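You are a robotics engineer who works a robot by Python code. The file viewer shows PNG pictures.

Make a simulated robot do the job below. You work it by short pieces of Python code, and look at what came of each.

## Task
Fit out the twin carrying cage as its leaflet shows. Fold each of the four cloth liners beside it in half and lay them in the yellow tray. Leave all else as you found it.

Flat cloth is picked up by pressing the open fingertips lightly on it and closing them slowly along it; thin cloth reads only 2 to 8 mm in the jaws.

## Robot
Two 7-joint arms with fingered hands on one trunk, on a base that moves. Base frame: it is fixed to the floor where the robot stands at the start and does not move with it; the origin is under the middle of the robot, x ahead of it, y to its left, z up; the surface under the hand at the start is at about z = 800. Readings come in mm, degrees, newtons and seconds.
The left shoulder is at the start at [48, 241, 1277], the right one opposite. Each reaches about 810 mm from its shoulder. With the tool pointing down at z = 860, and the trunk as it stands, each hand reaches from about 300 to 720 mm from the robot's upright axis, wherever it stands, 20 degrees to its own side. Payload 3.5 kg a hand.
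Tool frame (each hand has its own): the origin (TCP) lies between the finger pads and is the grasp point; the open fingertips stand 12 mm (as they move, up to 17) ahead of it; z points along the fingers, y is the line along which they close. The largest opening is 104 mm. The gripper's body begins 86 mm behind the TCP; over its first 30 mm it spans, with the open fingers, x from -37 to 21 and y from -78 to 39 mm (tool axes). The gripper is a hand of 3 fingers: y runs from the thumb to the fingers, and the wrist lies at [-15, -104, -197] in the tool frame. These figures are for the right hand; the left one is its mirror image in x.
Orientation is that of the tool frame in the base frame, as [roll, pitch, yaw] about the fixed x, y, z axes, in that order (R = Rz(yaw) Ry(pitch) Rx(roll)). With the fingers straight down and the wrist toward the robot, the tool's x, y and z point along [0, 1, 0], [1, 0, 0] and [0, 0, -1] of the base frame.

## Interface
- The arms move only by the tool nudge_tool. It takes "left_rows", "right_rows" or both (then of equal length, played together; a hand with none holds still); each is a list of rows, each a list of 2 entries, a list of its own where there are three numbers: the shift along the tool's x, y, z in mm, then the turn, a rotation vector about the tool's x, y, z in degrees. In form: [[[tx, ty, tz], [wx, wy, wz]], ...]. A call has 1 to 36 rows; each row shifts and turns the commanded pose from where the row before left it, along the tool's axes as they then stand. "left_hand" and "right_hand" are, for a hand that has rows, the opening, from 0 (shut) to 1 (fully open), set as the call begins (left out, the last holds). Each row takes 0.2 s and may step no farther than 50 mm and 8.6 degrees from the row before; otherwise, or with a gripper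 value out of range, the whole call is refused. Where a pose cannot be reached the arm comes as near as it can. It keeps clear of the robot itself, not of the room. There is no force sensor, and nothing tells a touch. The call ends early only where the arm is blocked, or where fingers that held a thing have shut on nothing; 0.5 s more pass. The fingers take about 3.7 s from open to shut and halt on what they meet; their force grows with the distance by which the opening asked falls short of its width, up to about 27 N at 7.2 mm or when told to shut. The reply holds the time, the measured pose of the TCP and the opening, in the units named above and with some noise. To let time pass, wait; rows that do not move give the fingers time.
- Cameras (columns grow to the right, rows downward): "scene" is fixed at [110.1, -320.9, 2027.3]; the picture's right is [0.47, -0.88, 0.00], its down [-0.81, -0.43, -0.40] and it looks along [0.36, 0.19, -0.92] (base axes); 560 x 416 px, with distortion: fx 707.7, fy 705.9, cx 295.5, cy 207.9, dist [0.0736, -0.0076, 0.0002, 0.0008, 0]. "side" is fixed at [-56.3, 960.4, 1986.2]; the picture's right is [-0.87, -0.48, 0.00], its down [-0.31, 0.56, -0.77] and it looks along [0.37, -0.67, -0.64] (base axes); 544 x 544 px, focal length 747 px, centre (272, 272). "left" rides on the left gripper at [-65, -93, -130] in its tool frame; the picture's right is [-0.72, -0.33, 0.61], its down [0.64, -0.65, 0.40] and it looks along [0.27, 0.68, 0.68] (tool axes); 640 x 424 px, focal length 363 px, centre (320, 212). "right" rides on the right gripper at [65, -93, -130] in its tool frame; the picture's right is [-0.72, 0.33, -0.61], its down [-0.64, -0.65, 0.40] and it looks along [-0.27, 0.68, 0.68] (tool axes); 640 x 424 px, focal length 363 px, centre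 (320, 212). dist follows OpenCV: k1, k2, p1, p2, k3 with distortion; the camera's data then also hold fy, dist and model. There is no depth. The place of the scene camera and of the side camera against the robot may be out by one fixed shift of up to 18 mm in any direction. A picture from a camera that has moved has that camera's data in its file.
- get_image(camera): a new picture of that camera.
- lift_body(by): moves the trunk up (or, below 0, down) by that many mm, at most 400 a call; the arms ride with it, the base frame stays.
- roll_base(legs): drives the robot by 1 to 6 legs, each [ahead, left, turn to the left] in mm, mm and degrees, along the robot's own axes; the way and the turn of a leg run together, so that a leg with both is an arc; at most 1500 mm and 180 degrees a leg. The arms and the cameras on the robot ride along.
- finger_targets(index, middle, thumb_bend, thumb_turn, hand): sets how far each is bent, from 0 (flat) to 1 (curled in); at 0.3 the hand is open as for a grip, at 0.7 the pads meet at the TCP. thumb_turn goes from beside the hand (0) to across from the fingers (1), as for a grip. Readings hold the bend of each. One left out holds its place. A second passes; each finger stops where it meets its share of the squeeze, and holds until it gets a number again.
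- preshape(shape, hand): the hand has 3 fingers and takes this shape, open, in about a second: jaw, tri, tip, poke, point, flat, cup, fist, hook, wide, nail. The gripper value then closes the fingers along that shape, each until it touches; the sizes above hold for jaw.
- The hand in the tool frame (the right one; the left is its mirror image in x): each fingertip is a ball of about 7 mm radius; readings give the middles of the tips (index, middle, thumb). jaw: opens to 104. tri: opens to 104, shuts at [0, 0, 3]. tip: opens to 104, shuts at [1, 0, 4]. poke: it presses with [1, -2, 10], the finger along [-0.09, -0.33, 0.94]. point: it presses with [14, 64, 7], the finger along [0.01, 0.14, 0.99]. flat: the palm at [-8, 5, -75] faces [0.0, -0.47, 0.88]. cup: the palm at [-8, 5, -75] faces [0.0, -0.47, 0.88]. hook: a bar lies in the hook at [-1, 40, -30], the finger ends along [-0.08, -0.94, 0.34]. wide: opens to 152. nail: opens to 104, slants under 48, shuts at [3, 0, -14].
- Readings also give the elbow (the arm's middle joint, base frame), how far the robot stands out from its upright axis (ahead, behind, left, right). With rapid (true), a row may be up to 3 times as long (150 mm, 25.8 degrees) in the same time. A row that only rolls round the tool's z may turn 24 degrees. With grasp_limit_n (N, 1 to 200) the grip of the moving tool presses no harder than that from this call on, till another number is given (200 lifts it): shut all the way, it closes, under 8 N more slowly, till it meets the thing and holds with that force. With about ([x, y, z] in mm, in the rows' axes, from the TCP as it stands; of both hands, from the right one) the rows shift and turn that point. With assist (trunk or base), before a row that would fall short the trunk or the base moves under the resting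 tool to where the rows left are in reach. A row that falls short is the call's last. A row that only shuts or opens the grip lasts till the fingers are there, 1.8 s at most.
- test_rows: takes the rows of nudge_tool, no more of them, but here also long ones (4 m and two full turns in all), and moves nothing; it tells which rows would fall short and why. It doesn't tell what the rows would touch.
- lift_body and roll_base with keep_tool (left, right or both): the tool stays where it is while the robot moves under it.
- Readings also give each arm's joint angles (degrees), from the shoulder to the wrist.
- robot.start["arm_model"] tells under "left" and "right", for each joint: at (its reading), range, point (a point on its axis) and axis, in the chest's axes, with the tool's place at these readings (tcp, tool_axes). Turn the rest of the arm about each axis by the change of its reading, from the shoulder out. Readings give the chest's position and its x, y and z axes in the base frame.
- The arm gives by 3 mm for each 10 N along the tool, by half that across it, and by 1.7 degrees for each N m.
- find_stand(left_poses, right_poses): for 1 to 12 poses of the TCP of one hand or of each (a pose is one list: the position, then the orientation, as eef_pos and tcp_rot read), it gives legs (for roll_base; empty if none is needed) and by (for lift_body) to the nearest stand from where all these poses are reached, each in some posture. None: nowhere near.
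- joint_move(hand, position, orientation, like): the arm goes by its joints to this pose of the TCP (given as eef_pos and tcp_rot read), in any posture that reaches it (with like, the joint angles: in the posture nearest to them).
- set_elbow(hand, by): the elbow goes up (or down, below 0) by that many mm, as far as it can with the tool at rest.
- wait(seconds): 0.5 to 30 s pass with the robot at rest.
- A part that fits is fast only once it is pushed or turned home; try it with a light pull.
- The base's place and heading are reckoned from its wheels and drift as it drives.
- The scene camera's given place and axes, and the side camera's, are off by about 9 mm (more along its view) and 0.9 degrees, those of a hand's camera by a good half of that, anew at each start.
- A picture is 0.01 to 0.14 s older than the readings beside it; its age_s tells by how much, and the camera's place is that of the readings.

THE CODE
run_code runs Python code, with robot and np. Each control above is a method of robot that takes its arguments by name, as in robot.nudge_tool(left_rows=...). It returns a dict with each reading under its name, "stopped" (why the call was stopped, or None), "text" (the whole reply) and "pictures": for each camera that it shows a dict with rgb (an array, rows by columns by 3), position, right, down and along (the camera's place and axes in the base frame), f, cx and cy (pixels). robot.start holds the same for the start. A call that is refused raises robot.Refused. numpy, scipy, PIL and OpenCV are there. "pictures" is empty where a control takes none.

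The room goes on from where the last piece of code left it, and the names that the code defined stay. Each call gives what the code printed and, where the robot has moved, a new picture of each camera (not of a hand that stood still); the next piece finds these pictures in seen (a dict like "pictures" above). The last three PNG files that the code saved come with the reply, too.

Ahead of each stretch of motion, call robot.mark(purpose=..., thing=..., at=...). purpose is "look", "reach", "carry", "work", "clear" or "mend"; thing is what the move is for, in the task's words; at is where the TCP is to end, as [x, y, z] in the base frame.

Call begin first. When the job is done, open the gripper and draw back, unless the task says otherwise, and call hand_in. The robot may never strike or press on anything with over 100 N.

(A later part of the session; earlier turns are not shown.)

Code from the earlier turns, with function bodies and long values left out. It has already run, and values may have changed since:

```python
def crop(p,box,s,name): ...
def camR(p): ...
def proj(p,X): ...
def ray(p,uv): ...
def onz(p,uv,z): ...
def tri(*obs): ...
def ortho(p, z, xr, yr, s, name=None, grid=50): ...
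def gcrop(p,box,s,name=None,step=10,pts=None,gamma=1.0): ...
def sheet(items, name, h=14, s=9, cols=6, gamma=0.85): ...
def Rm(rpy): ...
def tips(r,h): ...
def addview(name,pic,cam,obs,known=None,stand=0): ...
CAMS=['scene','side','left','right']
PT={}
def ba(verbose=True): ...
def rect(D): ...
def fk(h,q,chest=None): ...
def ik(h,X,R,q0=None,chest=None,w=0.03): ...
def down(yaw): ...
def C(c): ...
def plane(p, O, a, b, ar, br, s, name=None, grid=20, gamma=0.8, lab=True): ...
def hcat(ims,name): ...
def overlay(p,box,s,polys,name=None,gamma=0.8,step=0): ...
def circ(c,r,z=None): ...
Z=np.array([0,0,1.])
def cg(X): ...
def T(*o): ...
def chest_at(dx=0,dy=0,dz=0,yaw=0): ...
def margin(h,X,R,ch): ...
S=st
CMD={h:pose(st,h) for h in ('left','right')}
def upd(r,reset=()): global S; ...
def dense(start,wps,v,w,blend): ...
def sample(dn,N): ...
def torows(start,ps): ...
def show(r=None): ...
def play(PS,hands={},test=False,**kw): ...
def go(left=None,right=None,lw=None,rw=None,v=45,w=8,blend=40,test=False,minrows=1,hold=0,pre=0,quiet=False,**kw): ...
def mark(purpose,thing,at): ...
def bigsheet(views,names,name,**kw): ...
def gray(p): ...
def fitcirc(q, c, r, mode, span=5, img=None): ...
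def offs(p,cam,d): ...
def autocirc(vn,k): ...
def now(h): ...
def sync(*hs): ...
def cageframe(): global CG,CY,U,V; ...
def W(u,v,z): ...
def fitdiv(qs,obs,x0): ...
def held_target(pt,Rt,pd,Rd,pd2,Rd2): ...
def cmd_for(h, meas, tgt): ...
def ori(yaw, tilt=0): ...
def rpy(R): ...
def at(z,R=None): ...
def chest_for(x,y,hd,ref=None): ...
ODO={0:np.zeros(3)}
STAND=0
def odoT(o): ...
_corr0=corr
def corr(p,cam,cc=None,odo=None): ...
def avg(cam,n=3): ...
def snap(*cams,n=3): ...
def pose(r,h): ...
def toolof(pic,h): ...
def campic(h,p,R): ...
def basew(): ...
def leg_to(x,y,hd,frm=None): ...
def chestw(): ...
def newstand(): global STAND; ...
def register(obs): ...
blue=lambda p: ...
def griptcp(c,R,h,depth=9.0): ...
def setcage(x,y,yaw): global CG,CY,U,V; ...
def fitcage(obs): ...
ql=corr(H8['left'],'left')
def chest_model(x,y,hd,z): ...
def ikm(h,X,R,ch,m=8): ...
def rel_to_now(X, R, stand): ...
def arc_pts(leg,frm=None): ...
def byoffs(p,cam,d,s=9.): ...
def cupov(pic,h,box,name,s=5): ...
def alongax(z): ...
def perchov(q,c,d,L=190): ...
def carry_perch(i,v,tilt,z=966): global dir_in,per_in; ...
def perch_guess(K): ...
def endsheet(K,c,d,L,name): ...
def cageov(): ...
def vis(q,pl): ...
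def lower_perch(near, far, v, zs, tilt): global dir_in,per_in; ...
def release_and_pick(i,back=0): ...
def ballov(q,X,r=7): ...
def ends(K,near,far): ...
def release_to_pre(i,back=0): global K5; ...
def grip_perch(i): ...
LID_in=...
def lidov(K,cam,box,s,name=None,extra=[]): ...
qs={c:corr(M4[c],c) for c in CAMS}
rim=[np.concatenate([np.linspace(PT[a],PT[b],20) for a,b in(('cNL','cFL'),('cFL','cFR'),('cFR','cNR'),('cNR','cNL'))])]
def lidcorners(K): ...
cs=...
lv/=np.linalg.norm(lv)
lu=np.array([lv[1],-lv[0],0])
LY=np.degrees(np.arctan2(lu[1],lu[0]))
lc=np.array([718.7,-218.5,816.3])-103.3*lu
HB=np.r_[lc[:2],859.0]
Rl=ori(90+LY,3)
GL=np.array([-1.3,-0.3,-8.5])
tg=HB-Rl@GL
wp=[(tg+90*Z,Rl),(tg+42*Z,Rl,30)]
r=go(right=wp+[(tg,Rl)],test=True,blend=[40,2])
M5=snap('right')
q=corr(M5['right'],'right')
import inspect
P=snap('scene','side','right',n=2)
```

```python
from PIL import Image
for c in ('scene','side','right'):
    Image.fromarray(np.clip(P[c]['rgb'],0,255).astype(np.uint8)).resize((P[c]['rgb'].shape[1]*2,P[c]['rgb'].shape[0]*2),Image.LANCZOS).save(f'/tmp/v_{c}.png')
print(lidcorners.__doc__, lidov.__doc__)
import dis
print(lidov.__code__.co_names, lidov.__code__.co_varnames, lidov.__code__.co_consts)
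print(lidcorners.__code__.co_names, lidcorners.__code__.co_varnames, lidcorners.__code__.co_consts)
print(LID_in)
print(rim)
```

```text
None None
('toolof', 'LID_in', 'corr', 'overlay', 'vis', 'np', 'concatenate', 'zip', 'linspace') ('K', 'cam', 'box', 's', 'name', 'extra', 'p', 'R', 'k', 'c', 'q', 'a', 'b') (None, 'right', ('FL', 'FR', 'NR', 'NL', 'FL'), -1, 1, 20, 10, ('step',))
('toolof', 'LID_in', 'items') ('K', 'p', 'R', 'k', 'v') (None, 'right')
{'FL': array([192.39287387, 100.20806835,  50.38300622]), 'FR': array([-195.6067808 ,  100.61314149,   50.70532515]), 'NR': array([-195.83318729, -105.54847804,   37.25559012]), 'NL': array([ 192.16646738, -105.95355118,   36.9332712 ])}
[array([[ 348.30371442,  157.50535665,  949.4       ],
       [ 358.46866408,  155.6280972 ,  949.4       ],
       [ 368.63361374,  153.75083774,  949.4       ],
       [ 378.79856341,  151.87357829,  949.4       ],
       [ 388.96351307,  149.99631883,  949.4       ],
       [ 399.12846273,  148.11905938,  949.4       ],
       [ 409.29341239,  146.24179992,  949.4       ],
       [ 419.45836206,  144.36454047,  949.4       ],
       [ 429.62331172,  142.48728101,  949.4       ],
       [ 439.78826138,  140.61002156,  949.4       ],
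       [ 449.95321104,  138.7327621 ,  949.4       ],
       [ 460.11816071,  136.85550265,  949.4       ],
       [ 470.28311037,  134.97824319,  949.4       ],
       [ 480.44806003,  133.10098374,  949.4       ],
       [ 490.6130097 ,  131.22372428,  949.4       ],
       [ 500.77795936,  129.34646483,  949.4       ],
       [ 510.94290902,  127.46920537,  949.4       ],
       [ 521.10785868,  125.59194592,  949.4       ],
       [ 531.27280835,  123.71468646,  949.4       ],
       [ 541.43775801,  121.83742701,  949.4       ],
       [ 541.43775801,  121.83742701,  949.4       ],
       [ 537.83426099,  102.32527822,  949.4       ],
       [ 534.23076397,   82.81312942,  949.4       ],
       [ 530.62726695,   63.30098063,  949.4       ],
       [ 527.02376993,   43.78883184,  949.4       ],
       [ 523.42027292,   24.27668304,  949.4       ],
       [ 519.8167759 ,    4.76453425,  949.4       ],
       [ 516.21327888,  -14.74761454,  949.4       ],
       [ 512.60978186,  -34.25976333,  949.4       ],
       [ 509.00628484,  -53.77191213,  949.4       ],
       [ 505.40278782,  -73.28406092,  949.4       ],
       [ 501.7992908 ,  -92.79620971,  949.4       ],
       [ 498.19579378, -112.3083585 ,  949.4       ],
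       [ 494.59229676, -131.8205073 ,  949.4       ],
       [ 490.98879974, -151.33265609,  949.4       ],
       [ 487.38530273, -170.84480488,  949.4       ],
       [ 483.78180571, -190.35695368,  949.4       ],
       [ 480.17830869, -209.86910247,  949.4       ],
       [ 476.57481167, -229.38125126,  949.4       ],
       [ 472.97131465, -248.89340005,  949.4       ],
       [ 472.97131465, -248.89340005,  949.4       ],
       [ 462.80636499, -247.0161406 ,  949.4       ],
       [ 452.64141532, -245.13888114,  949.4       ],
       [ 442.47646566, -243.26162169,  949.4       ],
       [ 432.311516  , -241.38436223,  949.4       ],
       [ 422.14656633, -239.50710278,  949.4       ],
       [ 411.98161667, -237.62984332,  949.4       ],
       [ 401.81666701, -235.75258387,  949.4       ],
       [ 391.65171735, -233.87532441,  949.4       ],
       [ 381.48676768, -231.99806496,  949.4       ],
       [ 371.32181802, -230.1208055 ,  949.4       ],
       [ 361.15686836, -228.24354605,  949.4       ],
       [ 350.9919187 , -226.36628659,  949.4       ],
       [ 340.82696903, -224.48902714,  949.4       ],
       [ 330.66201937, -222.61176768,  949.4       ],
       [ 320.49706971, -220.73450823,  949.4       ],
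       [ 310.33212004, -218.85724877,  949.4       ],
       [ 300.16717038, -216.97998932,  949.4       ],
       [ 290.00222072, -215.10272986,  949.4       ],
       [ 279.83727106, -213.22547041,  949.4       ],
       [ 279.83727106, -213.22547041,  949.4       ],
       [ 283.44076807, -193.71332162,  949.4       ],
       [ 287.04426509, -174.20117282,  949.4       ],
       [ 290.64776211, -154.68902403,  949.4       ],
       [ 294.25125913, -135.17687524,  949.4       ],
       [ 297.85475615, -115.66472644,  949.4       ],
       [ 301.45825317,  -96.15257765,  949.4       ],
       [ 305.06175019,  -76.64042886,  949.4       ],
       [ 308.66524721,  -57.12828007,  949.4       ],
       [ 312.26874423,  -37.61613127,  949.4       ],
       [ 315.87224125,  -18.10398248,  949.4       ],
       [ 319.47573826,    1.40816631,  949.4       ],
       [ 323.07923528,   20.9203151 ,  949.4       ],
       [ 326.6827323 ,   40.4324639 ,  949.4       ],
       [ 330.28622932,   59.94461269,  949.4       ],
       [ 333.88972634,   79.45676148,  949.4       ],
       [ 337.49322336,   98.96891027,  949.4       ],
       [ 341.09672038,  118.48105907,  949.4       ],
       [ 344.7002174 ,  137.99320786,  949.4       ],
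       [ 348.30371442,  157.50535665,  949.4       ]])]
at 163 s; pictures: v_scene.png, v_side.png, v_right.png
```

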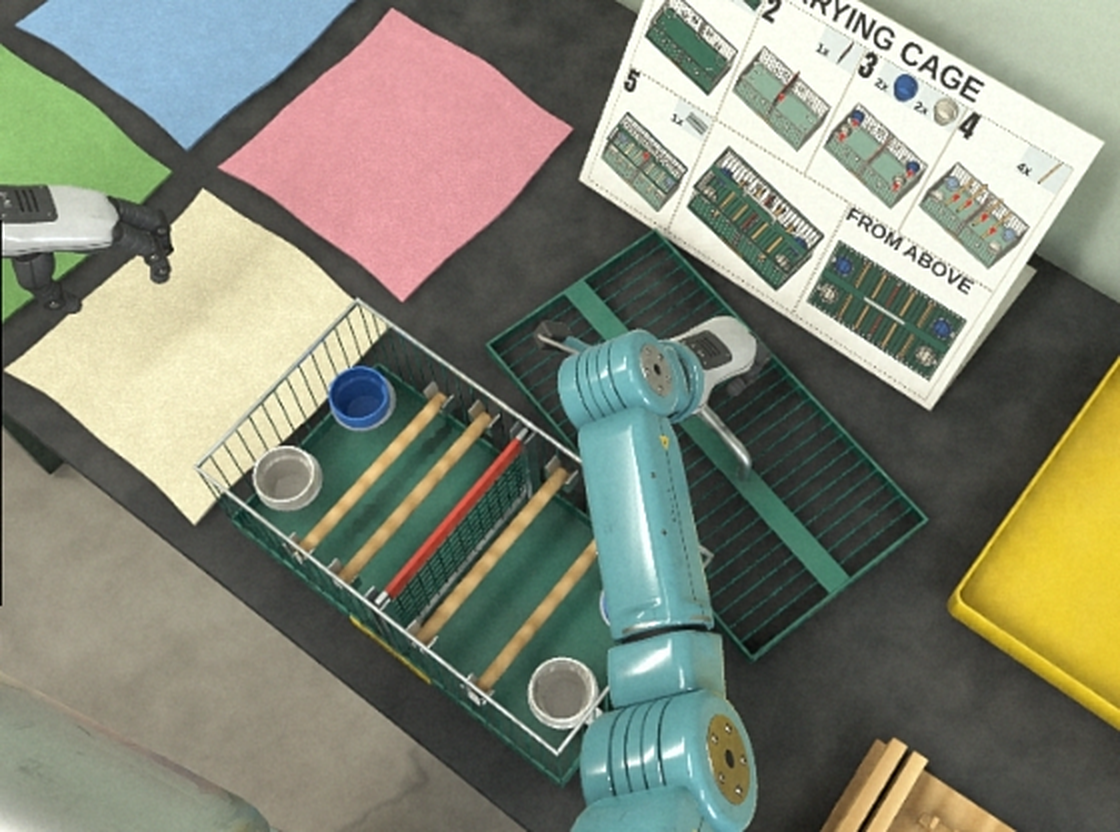

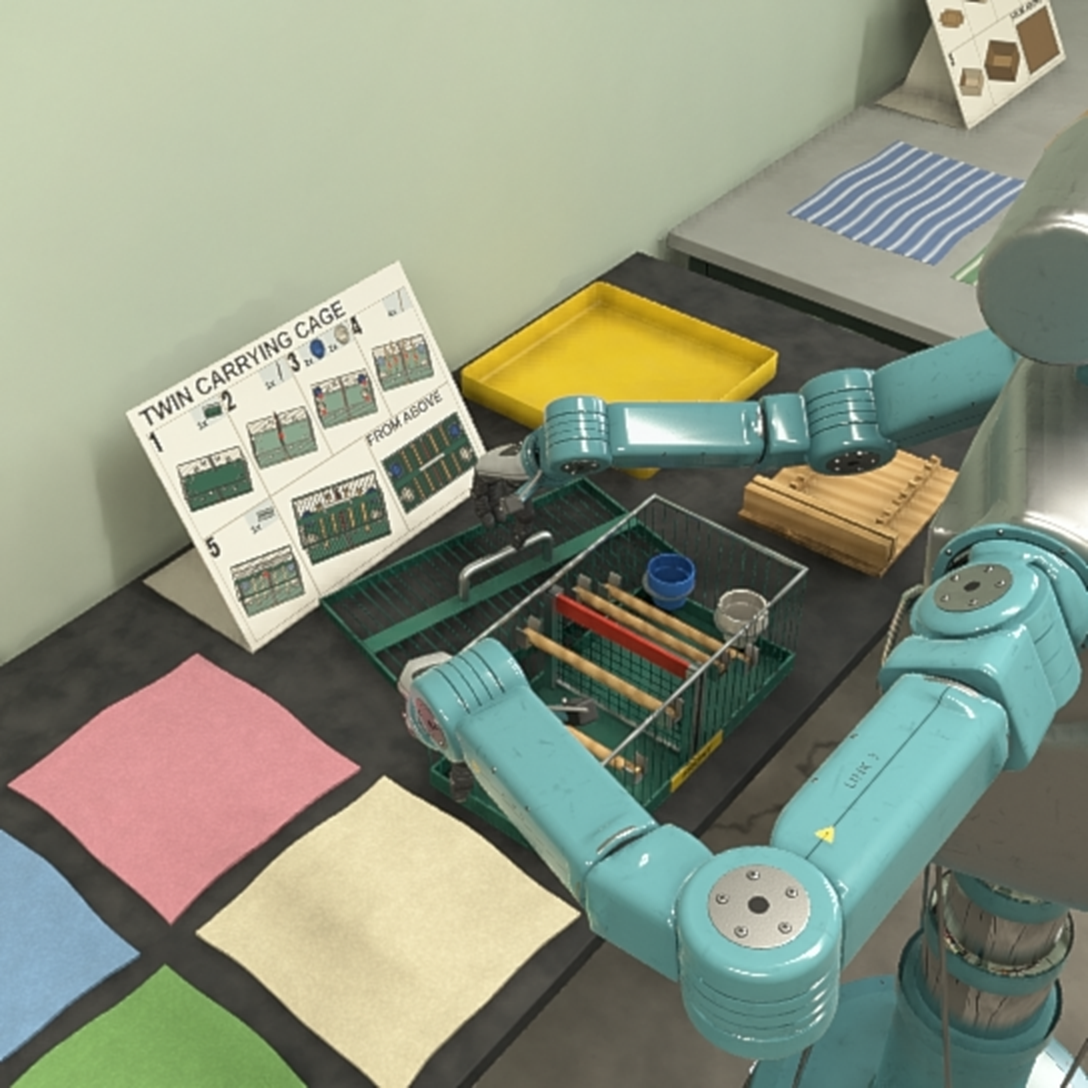

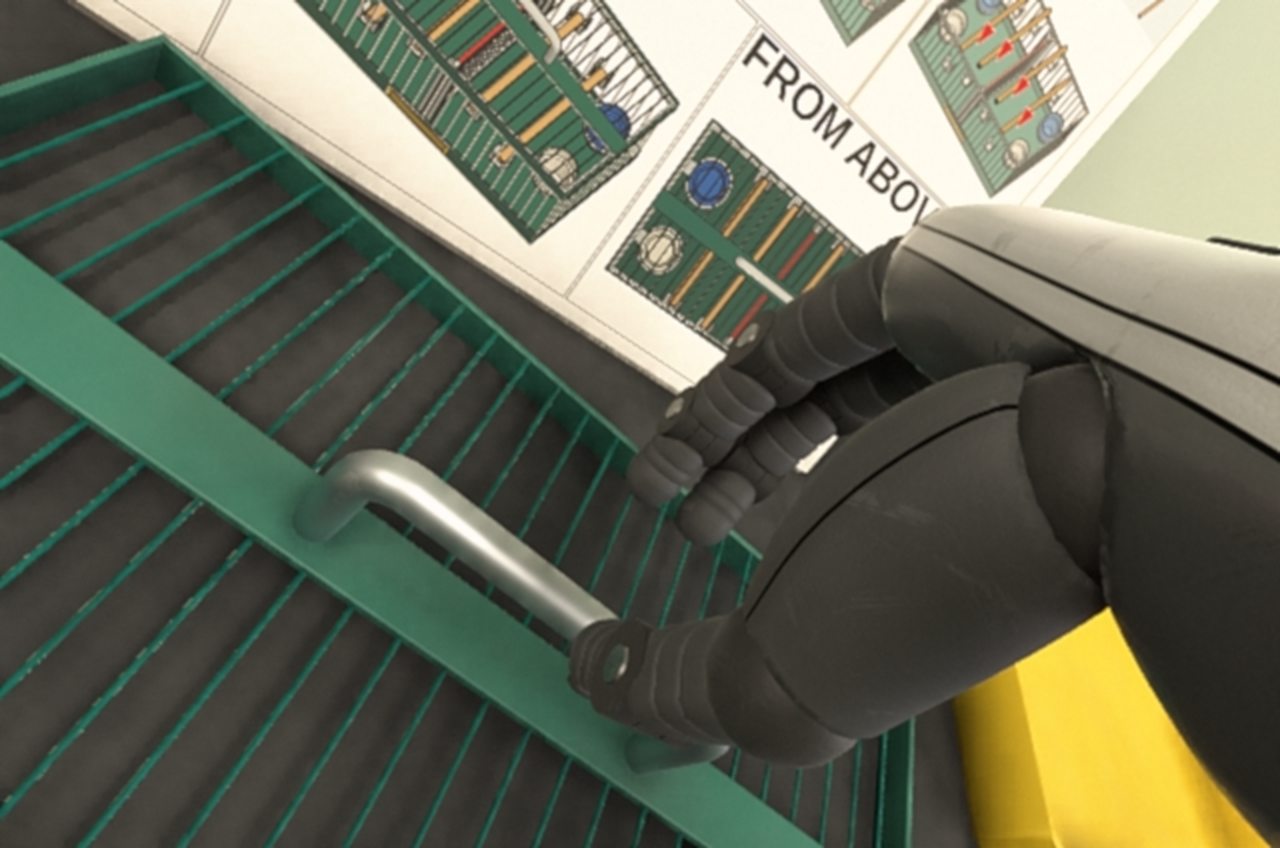

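```python
sync('right')
mark('mend','lid',tg)
go(right=[(tg,Rl,20)],quiet=True)
print(now('right')[0]-tg)
try:
    go(right=[],rw=0,grasp_limit_n=27)
except RuntimeError as e:
    print('ERR',e)
print(S['text'][:1500])
print(tips(S,'right'))
```

```text
[-0.17349035 -0.24423178 -0.02487733]
t 166.3 stopped None base [-11.8, -88.7, 0.5] chest [20.2, -86.4, 1264.1]
  left [ 429.58991916  260.71945892 1040.3       ] [175.1, 0.0, 52.1] w 55.8 err [ 0.3  0.7 -0.2] 0.1 q [ 66.  84. -66. 114.  94. -46. -13.]
  right [ 625.70606159 -174.56126506  850.5       ] [177.0, 0.0, 65.5] w 0.4 err [-0.3  0.1 -0. ] 0.1 q [ 55.  -2. -51.  47.  -1. -69.  70.]
time: 166.3
left_eef_pos: [430.6, 258.9, 1040.3]
left_tcp_rot: [175.1, 0.0, 52.1]
left_width: 55.8
left_shape: jaw
left_bend: [0.49, 0.48, 0.47, 1.0]
left_fingertips: [[-5.7, 35.2, 5.3], [11.2, 35.0, 5.0], [0.8, -35.3, 2.5]]
left_joint angles: [66.4, 84.5, -66.4, 114.3, 94.3, -45.5, -13.1]
left_elbow: [87.0, 453.0, 1246.0]
right_eef_pos: [628.0, -175.8, 850.5]
right_tcp_rot: [177.0, 0.0, 65.5]
right_width: 0.4
right_shape: jaw
right_bend: [0.71, 0.72, 0.69, 1.0]
right_fingertips: [[5.0, 4.0, 2.7], [-9.5, -0.1, 2.4], [0.3, -4.6, 0.2]]
right_joint angles: [55.2, -1.5, -50.8, 47.2, -1.2, -68.9, 69.6]
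right_elbow: [286.0, -293.0, 1084.0]
right joints allow a turn about the tool's z of: [20.0, -80.0]
trunk travel left (down, up): [-358.0, 396.0]
robot x, y, heading: [-11.8, -88.7, 0.5]
stands out: [680.0, 240.0, 600.0, 300.0]
chest position: [20.2, -86.4, 1264.1]
chest axes: [[0.9962, 0.013, -0.0857], [-0.013, 0.9999, 0.0], [0.0857, 0.0011, 0.9963]]
[[ 631.55130967 -171.7437972   848.01304408]
 [ 621.76437253 -183.20497666  848.09805552]
 [ 621.66634196 -172.37571015  850.05952869]]
at 166 s; pictures: scene, right, side
```

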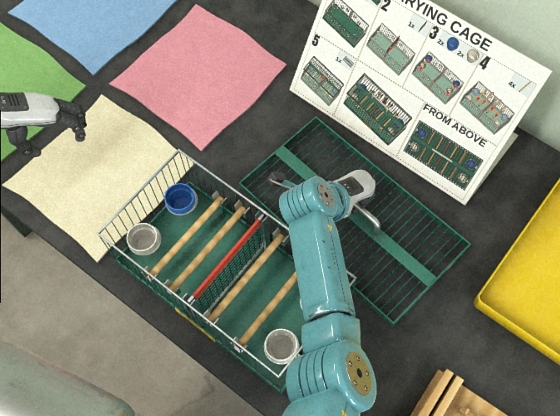

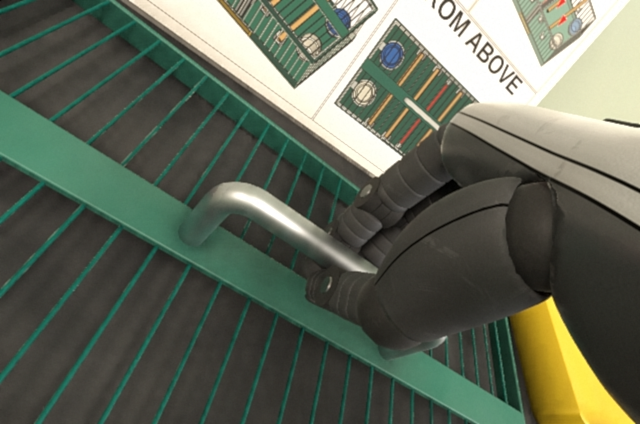

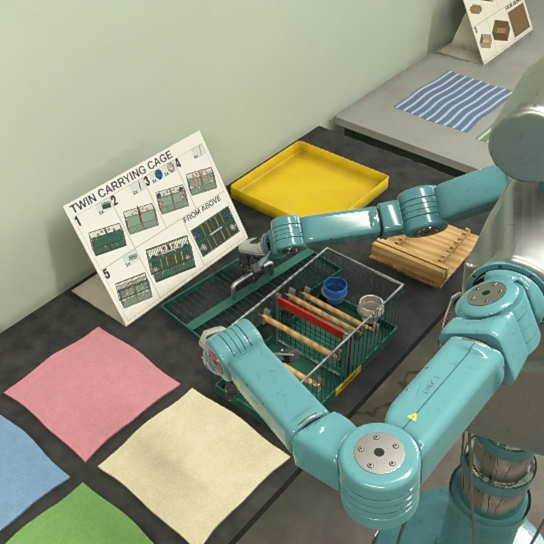

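```python
pL,RL=now('right')
LID_in={k:RL.T@(lc+a*103.3*lu+b*194*lv-pL) for k,(a,b) in dict(FL=(1,1),FR=(1,-1),NR=(-1,-1),NL=(-1,1)).items()}
K0=snap('scene','side','right',n=2)
mark('carry','lid',W(0,0,985))
R1=ori(90+LY+3,3)
go(right=[(tg+[0,0,10],Rl,10),(tg+[0,0,30],R1,14)],blend=5,grasp_limit_n=27)
K=snap('scene','side','right',n=2)
print(S['right_fingertips'])
lidov(K,'scene',(220,90,490,340),4,'/tmp/a.png')
lidov(K,'right',(0,0,640,424),2,'/tmp/b.png')
lidov(K,'side',(140,220,370,380),5,'/tmp/c.png')
```

```text
t 167.5 stopped None base [-11.8, -88.7, 0.5] chest [20.2, -86.5, 1264.1]
  left [ 429.58991916  260.71945892 1040.2       ] [175.1, 0.0, 52.1] w 55.8 err [ 0.3  0.7 -0.3] 0.1 q [ 66.  84. -66. 114.  94. -46. -13.]
  right [ 626.10546956 -174.76244478  880.6       ] [176.9, -0.1, 68.4] w 0.0 err [ 0.1 -0.1  0.1] 0.2 q [ 55.   1. -50.  56.   1. -73.  65.]
[[6.7, 2.4, 3.3], [-12.3, -1.3, 2.3], [-0.1, -2.8, -0.2]]
at 167 s; pictures: scene, right, side, a.png, b.png, c.png
```

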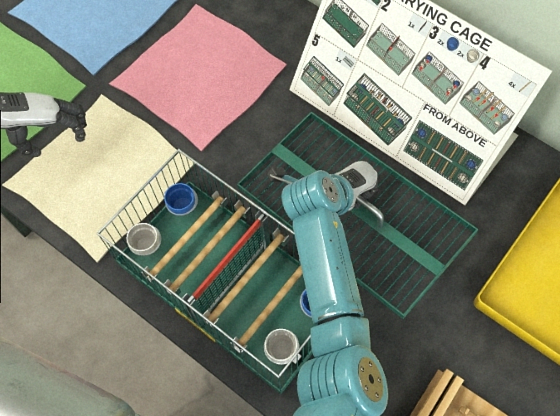

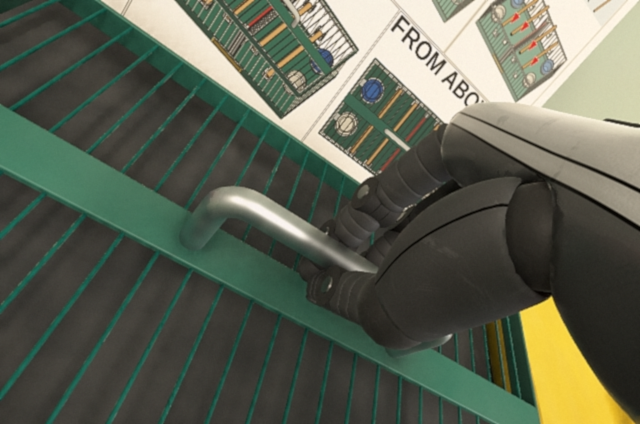

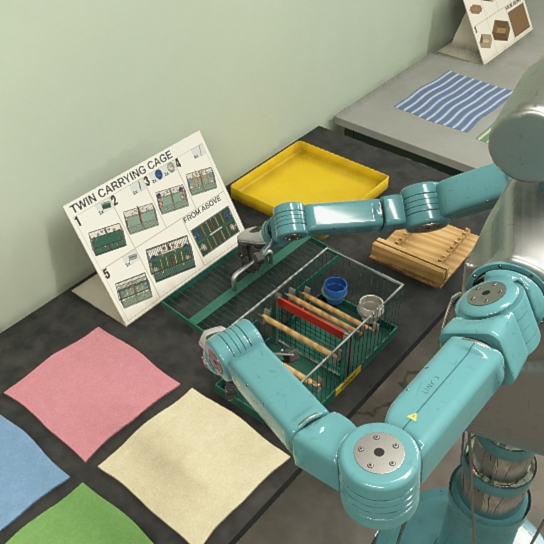

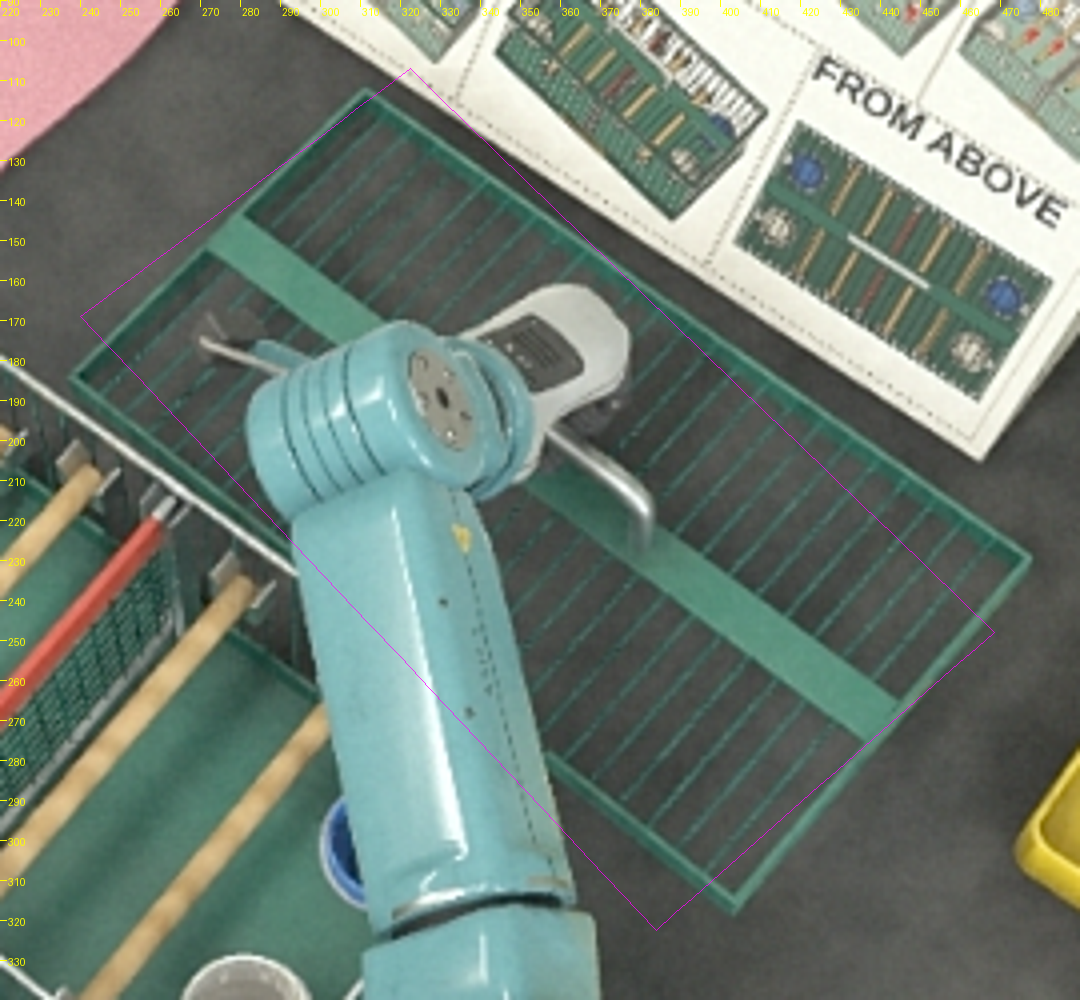

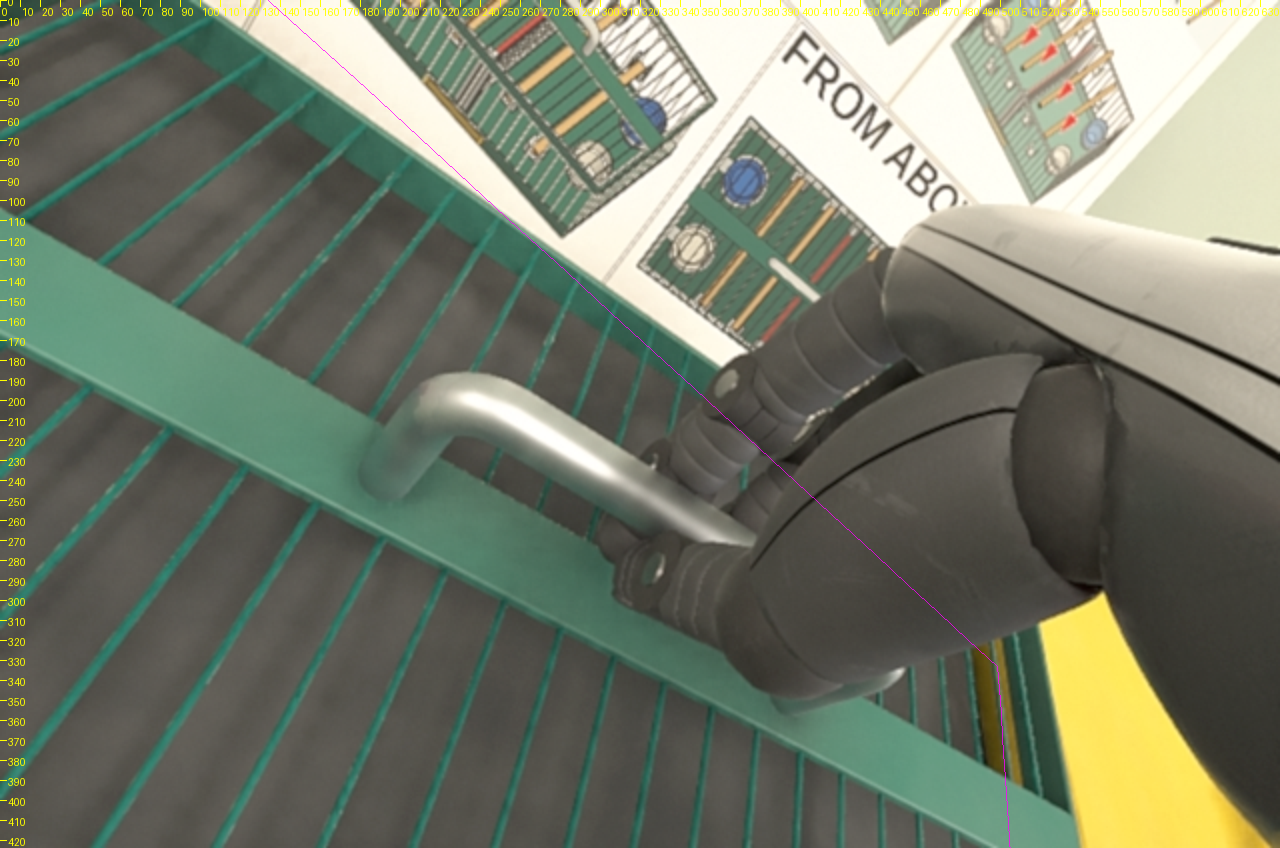

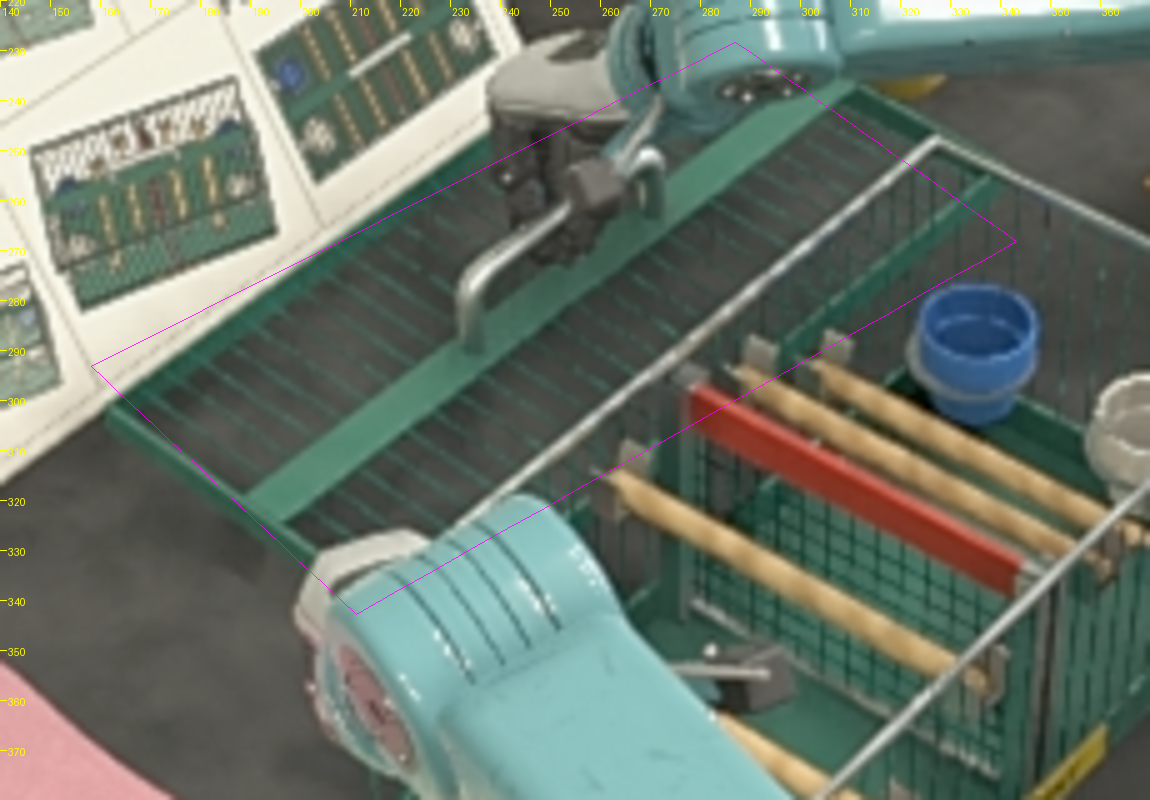

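```python
from scipy.optimize import least_squares
from scipy.spatial.transform import Rotation as Rot
LIDM=dict(FL=np.array([103.3,194,0.]),FR=np.array([103.3,-194,0.]),NR=np.array([-103.3,-194,0.]),NL=np.array([-103.3,194,0.]))
qs=corr(K['scene'],'scene'); qd=corr(K['side'],'side')
C=lidcorners(K)
for k in C: print(k,C[k].round(1),(proj(qs,C[k])-[220,90])*4,(proj(qd,C[k])-[140,220])*5)
```

```text
FL [792.9 -33.5 846.7] [410.3448855   68.81302412] [ 91.38682103 366.64828902]
FR [ 649.9 -394.2  846.3] [994.35073584 632.28708956] [735.83480708  42.05435194]
NR [ 457.9 -318.1  846. ] [656.26678461 930.20283626] [1016.88560089  241.39228491]
NL [600.8  42.6 846.4] [ 80.85304764 316.74970988] [356.02622711 614.49765598]
at 167 s; pictures: none, as the robot has not moved
```

```python
def fitlid(obs,x0,lines=()):
    # obs: list of (q,cornername,uv); lines: (q,(c1,c2),uv)
    def P6(x,k): return x[:3]+Rot.from_euler('xyz',x[3:],degrees=True).apply(LIDM[k] if isinstance(k,str) else k)
    def f(x):
        r=[]
        for q,k,uv in obs: r+=list(proj(q,P6(x,k))-np.array(uv))
        for q,(a,b),uv,wt in lines:
            A,B=P6(x,a),P6(x,b); d=ray(q,uv); d=d[1] if isinstance(d,tuple) else d
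            n=np.cross(d,B-A); n/=np.linalg.norm(n); r.append(wt*n@(A-np.array(q['position'])))
        return r
    s=least_squares(f,x0)
    return s.x,s.fun,{k:P6(s.x,k) for k in LIDM}
def cp(o,s,xy): return (o[0]+xy[0]/s,o[1]+xy[1]/s)
obs=[(qs,'FL',cp((220,90),4,(366,91))),(qs,'FR',cp((220,90),4,(1029,558))),(qs,'NR',cp((220,90),4,(735,908))),(qs,'NL',cp((220,90),4,(72,378))),(qd,'FL',cp((140,220),5,(107,406)))]
x,res,CC=fitlid(obs,np.r_[625,-175,846,0,0,-14.])
print(x.round(2),np.round(res,2)); print(CC)
print(ray(qs,(100,100)))
```

```text
[ 625.71 -180.73  853.84   -3.86   -1.44  -14.25] [-0.22 -0.18 -0.07  0.58 -0.11 -0.82  0.25  0.48  0.07 -0.28]
{'FL': array([773.77566144, -18.63444081, 843.3794725 ]), 'FR': array([ 677.83015497, -393.67746122,  869.47913989]), 'NR': array([ 477.65273424, -342.82765696,  864.29670446]), 'NL': array([573.59824071,  32.21536344, 838.19703706])}
[ 0.33907048  0.47543056 -0.8117863 ]
at 167 s; pictures: none, as the robot has not moved
```

```python
def lidpolys(x):
    Rm=Rot.from_euler('xyz',x[3:],degrees=True)
    def L(a,b,n=20): return np.array([x[:3]+Rm.apply(np.array(a)*(1-t)+np.array(b)*t) for t in np.linspace(0,1,n)])
    c=[LIDM[k] for k in ('FL','FR','NR','NL','FL')]
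    pl=[np.concatenate([L(a,b) for a,b in zip(c[:-1],c[1:])])]
    pl.append(L([0,-194,0],[0,194,0])); pl.append(L([0,-60,42.7],[0,60,42.7]))
    pl.append(L([0,60,0],[0,60,42.7],3)); pl.append(L([0,-60,0],[0,-60,42.7],3))
    return pl
def lov(K,cam,x,box,s,name,extra=[]):
    q=corr(K[cam],cam); return overlay(q,box,s,vis(q,lidpolys(x)+list(extra)),name,step=10)
lov(K,'side',x,(140,220,370,380),5,'/tmp/c.png')
lov(K,'right',x,(0,0,640,424),2,'/tmp/b.png')
lov(K0,'right',np.r_[lc,0,0,LY],(0,0,640,424),2,'/tmp/a.png')
```

```text
Traceback (most recent call last):
  File "code88", line 11, in <module>
    lov(K,'side',x,(140,220,370,380),5,'/tmp/c.png')
    ~~~^^^^^^^^^^^^^^^^^^^^^^^^^^^^^^^^^^^^^^^^^^^^^
  File "code88", line 10, in lov
    q=corr(K[cam],cam); return overlay(q,box,s,vis(q,lidpolys(x)+list(extra)),name,step=10)
  File "code39", line 7, in corr
    q=_corr0(p,cam,cc)
  File "code8", line 14, in corr
    c=CC[cam] if cc is None else cc
      ~~^^^^^
KeyError: 'side'
at 167 s; pictures: none, as the robot has not moved
```

```python
import dis,gc,types,linecache
g=globals()
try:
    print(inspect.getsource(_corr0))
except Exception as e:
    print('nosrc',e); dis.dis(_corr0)
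dis.dis(corr)
print([k for k,v in g.items() if isinstance(v,dict) and 'side' in v and 'left' in v])
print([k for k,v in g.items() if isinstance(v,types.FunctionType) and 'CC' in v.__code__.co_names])
```

```text
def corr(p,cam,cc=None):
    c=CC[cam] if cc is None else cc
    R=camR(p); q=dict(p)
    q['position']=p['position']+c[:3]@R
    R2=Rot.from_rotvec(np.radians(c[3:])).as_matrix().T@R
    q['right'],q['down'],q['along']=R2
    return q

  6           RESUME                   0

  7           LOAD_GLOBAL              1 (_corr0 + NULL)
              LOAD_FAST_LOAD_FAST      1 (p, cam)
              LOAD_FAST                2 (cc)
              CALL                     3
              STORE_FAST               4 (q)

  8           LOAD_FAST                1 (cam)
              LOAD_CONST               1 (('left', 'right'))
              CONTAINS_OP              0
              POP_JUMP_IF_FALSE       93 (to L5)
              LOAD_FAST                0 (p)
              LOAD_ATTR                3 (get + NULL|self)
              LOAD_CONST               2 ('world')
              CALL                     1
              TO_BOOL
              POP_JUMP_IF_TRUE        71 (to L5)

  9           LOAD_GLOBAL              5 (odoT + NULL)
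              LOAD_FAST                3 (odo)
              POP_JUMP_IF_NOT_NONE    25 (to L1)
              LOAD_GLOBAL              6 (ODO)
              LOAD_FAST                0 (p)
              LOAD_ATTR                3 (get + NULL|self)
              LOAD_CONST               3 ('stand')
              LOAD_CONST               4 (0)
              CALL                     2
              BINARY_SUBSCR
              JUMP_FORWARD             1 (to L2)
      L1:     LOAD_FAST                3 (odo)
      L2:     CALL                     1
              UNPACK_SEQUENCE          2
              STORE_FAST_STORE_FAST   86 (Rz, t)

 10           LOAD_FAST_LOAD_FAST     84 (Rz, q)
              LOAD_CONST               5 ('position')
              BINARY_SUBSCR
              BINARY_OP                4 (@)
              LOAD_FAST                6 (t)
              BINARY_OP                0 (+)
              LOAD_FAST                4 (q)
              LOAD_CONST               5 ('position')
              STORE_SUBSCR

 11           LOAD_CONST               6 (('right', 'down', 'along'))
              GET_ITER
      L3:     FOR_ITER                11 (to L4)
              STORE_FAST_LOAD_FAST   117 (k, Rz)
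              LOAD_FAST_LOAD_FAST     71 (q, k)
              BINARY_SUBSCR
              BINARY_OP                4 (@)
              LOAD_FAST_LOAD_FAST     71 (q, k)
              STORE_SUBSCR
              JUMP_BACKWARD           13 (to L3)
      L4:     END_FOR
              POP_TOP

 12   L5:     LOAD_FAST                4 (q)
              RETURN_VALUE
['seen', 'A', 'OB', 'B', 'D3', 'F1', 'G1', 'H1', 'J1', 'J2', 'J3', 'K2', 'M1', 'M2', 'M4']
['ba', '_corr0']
at 167 s; pictures: none, as the robot has not moved
```

```python
for k,v in list(globals().items()):
    if k.startswith('__'): continue
    t=type(v).__name__
    if isinstance(v,np.ndarray): t+=str(v.shape)
    elif isinstance(v,dict): t+=str(list(v.keys())[:5])[:60]
    elif isinstance(v,(list,tuple)): t+=str(len(v))
    elif isinstance(v,types.FunctionType): t='f@'+v.__code__.co_filename
    print(k,t,end=' | ')
```

```text
at 167 s; pictures: none, as the robot has not moved
```

```python
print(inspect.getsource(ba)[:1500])
def recover(p,q):
    R=camR(p); R2=camR(q)
    t=R@(q['position']-p['position']); M=(R2@np.linalg.inv(R)).T
    return np.r_[t,np.degrees(Rot.from_matrix(M).as_rotvec())]
cs_true={'scene':recover(K['scene'],qs),'side':recover(K['side'],qd)}
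print(cs_true)
import copy
PT_keep=copy.deepcopy(PT)
CC={c:np.zeros(6) for c in CAMS}; CC.update({k:v.copy() for k,v in cs_true.items()})
print(ODO,STAND)
```

```text
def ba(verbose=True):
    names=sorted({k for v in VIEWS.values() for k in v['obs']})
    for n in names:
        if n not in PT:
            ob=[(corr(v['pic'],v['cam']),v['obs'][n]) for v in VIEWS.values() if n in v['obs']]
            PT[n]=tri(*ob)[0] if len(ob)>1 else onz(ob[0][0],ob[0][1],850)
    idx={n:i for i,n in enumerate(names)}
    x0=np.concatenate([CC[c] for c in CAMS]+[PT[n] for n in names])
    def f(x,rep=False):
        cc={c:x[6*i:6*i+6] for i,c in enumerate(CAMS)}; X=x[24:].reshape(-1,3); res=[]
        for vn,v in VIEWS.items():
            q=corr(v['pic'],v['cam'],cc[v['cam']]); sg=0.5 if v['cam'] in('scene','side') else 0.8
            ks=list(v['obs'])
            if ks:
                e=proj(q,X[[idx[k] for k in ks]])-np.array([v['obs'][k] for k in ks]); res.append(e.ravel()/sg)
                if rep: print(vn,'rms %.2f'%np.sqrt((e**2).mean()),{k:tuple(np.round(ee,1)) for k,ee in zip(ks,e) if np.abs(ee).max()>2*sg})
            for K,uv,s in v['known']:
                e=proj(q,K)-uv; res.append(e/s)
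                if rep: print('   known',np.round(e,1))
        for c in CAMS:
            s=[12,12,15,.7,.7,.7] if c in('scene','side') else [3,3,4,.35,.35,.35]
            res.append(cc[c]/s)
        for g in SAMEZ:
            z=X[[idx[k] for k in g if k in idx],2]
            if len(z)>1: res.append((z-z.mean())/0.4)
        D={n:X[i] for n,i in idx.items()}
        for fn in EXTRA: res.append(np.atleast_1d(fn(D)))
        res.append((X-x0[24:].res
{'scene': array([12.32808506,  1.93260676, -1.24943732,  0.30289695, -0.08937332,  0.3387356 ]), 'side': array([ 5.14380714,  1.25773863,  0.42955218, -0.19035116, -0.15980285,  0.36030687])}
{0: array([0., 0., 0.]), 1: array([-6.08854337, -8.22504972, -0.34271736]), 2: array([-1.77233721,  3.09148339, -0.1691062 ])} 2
at 167 s; pictures: none, as the robot has not moved
```

```python
for _i in range(2): ba(verbose=False)
for c_ in CAMS: print(c_,CC[c_].round(3))
print(cs_true)
print({k:(PT[k]-PT_keep[k]).round(1) for k in PT_keep if np.abs(PT[k]-PT_keep[k]).max()>0.3})
# check against ql (a corrected left picture kept from earlier)
print(ql.keys(), ql.get('stand'))
for nm_,D_ in list(globals().items()):
    if isinstance(D_,dict) and 'left' in D_ and isinstance(D_['left'],dict) and 'rgb' in D_['left'] and D_['left']['rgb'] is ql['rgb']:
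        q2=corr(D_['left'],'left'); print(nm_,q2['position']-ql['position'],np.degrees(Rot.from_matrix(camR(q2).T@camR(ql)).as_rotvec()))
CC.update({k:v.copy() for k,v in cs_true.items()})
PT.update(PT_keep)
CC_BACKUP=copy.deepcopy(CC)
lov(K,'side',x,(140,220,370,380),5,'/tmp/c.png')
lov(K,'right',x,(0,0,640,424),2,'/tmp/b.png')
lov(K0,'right',np.r_[lc,0,0,LY],(0,0,640,424),2,'/tmp/a.png')
```

```text
scene [12.328  1.932 -1.249  0.303 -0.089  0.339]
side [ 5.143  1.257  0.428 -0.19  -0.16   0.36 ]
left [-4.34  -1.868  3.462 -0.174 -0.095 -0.364]
right [-3.808  2.352  6.223 -0.165 -0.377  0.455]
{'scene': array([12.32808506,  1.93260676, -1.24943732,  0.30289695, -0.08937332,  0.3387356 ]), 'side': array([ 5.14380714,  1.25773863,  0.42955218, -0.19035116, -0.15980285,  0.36030687])}
{'cFL': array([-3.3,  6.9,  0. ]), 'cFR': array([25.4,  2.5,  0.2]), 'cNL': array([-5.6, -7.9,  0. ]), 'cNR': array([ 22.9, -12.3,  -0.2]), 'rFL': array([-0.6,  3. , -0.1]), 'rFR': array([21.9, -0.3, -0. ]), 'rNL': array([-1.8, -4. , -0.1]), 'rNR': array([20.7, -7.6, -0. ])}
dict_keys(['position', 'right', 'down', 'along', 'f', 'cx', 'cy', 'age_s', 'rgb', 'cam', 'stand']) 1
H8 [ 0.00036699 -0.00006534 -0.00015219] [ 0.00002143 -0.00001881 -0.00000963]
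at 167 s; pictures: c.png, b.png, a.png
```

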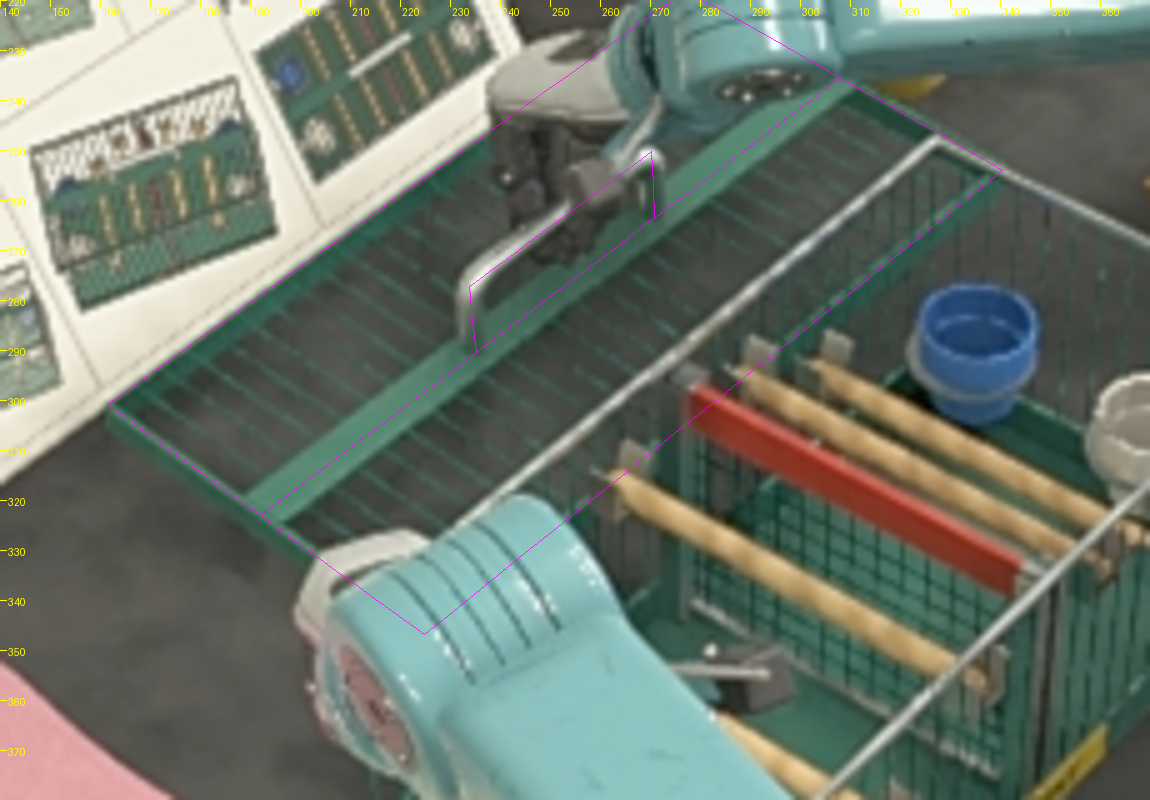

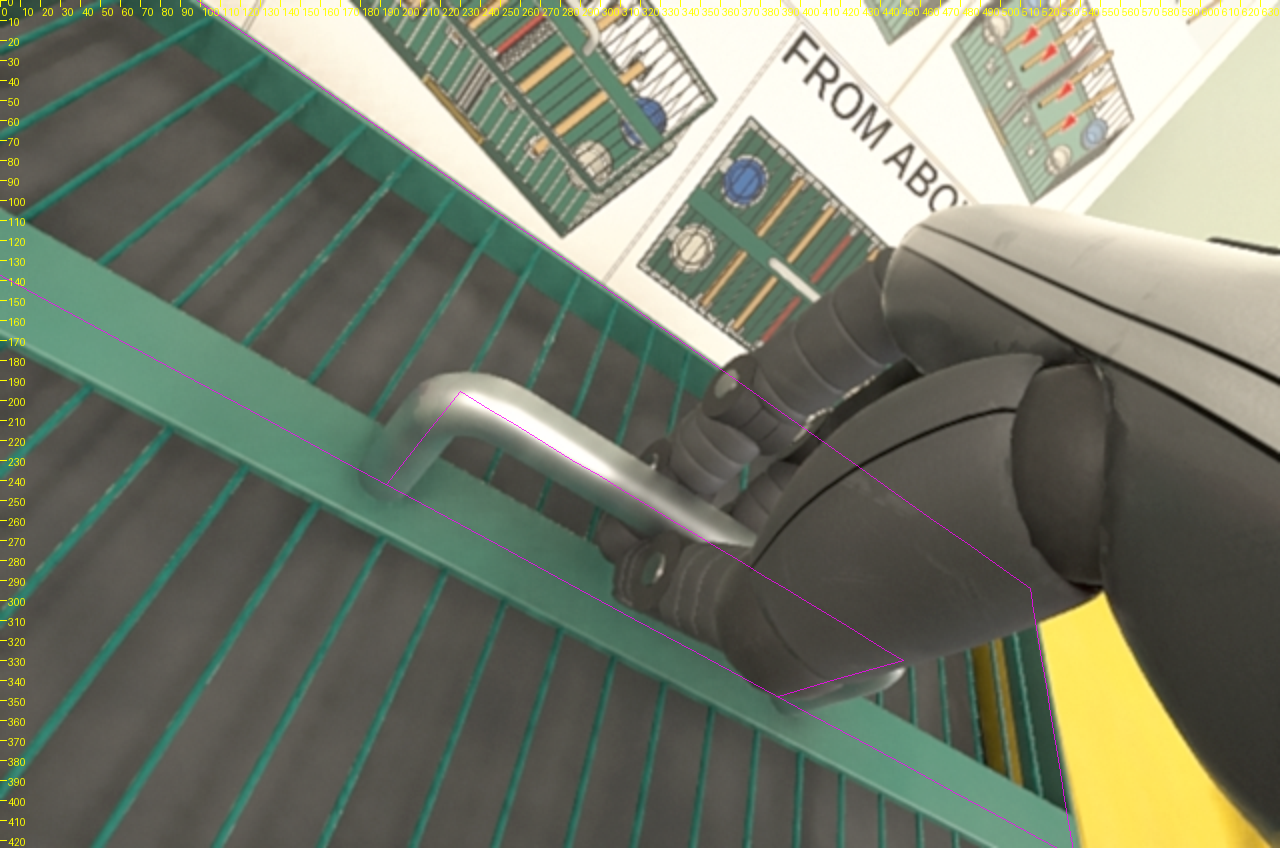

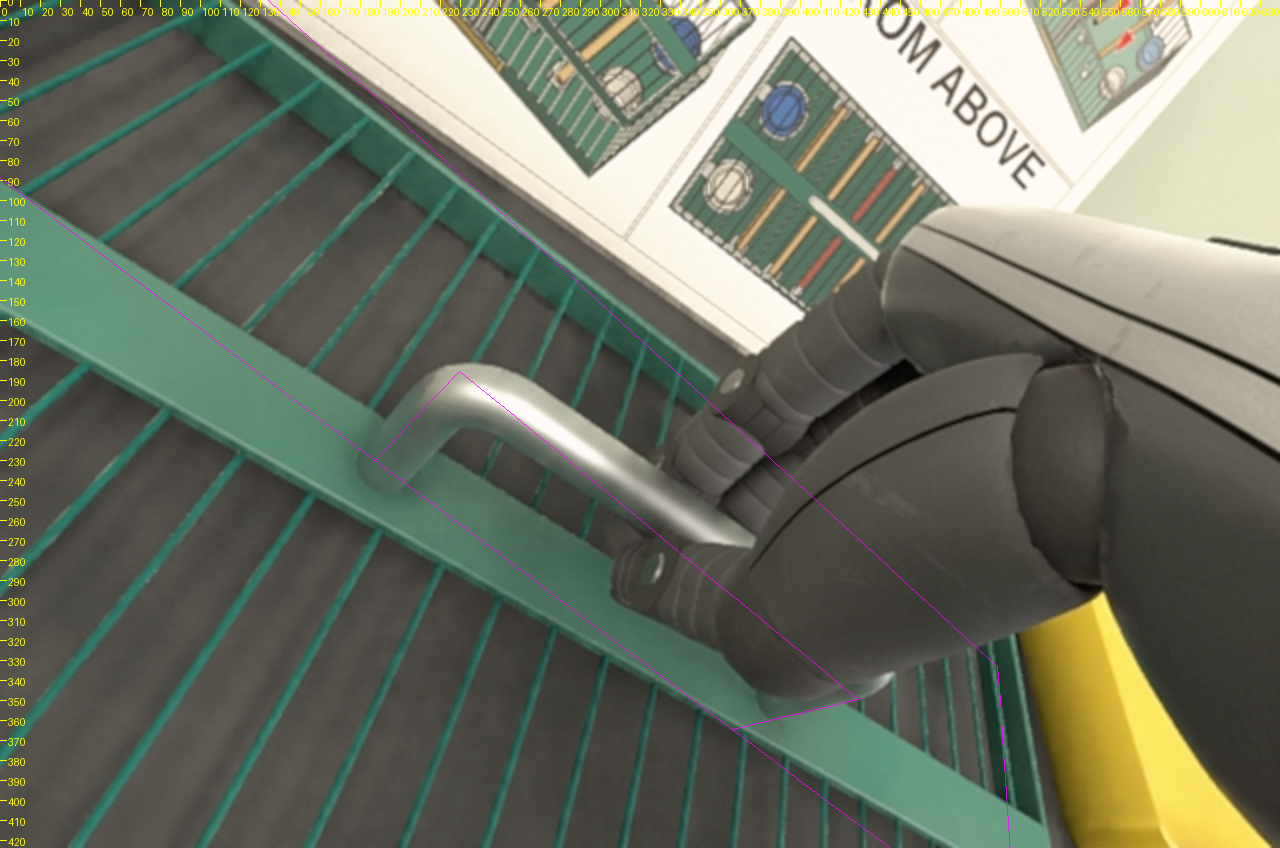

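```python
def lid_in_hand(x,K):
    p,R=toolof(K['right'],'right'); Rl_=Rot.from_euler('xyz',x[3:],degrees=True).as_matrix()
    return R.T@(x[:3]-p),R.T@Rl_
def hand_for_lid(pos,yaw,LH):
    Rl_=Rot.from_euler('z',yaw,degrees=True).as_matrix(); R=Rl_@LH[1].T
    return np.asarray(pos,float)-R@LH[0],R
def lid_from_hand(K,LH):
    p,R=toolof(K['right'],'right'); return np.r_[p+R@LH[0],Rot.from_matrix(R@LH[1]).as_euler('xyz',degrees=True)]
LH=lid_in_hand(x,K); print(LH[0])
w1=hand_for_lid([628,-180,900],-12.5,LH); w2=hand_for_lid([620,-176,1003],CY,LH); w3=hand_for_lid(W(0,0,1003),CY,LH); w4=hand_for_lid(W(0,0,975),CY,LH)
print(W(0,0,975),w4[0],rpy(w4[1]))
go(right=[w1+(22,),w2+(26,),w3+(26,),w4+(12,)],blend=[15,25,20],w=3,test=True)
```

```text
[-5.66642135  0.20773173 26.55879906]
[410.63751453 -45.6940217  975.        ] [ 411.14209737  -41.74329895 1001.86370184] [178.85176926609154, -3.7593794842902324, 72.01537515803943]
19 rows: every row is in reach
right fingertips at the last pose, as now bent (base frame): [[419.0, -37.0, 999.0], [408.0, -53.0, 999.0], [411.0, -42.0, 1002.0]]
at 167 s; pictures: scene, side
```

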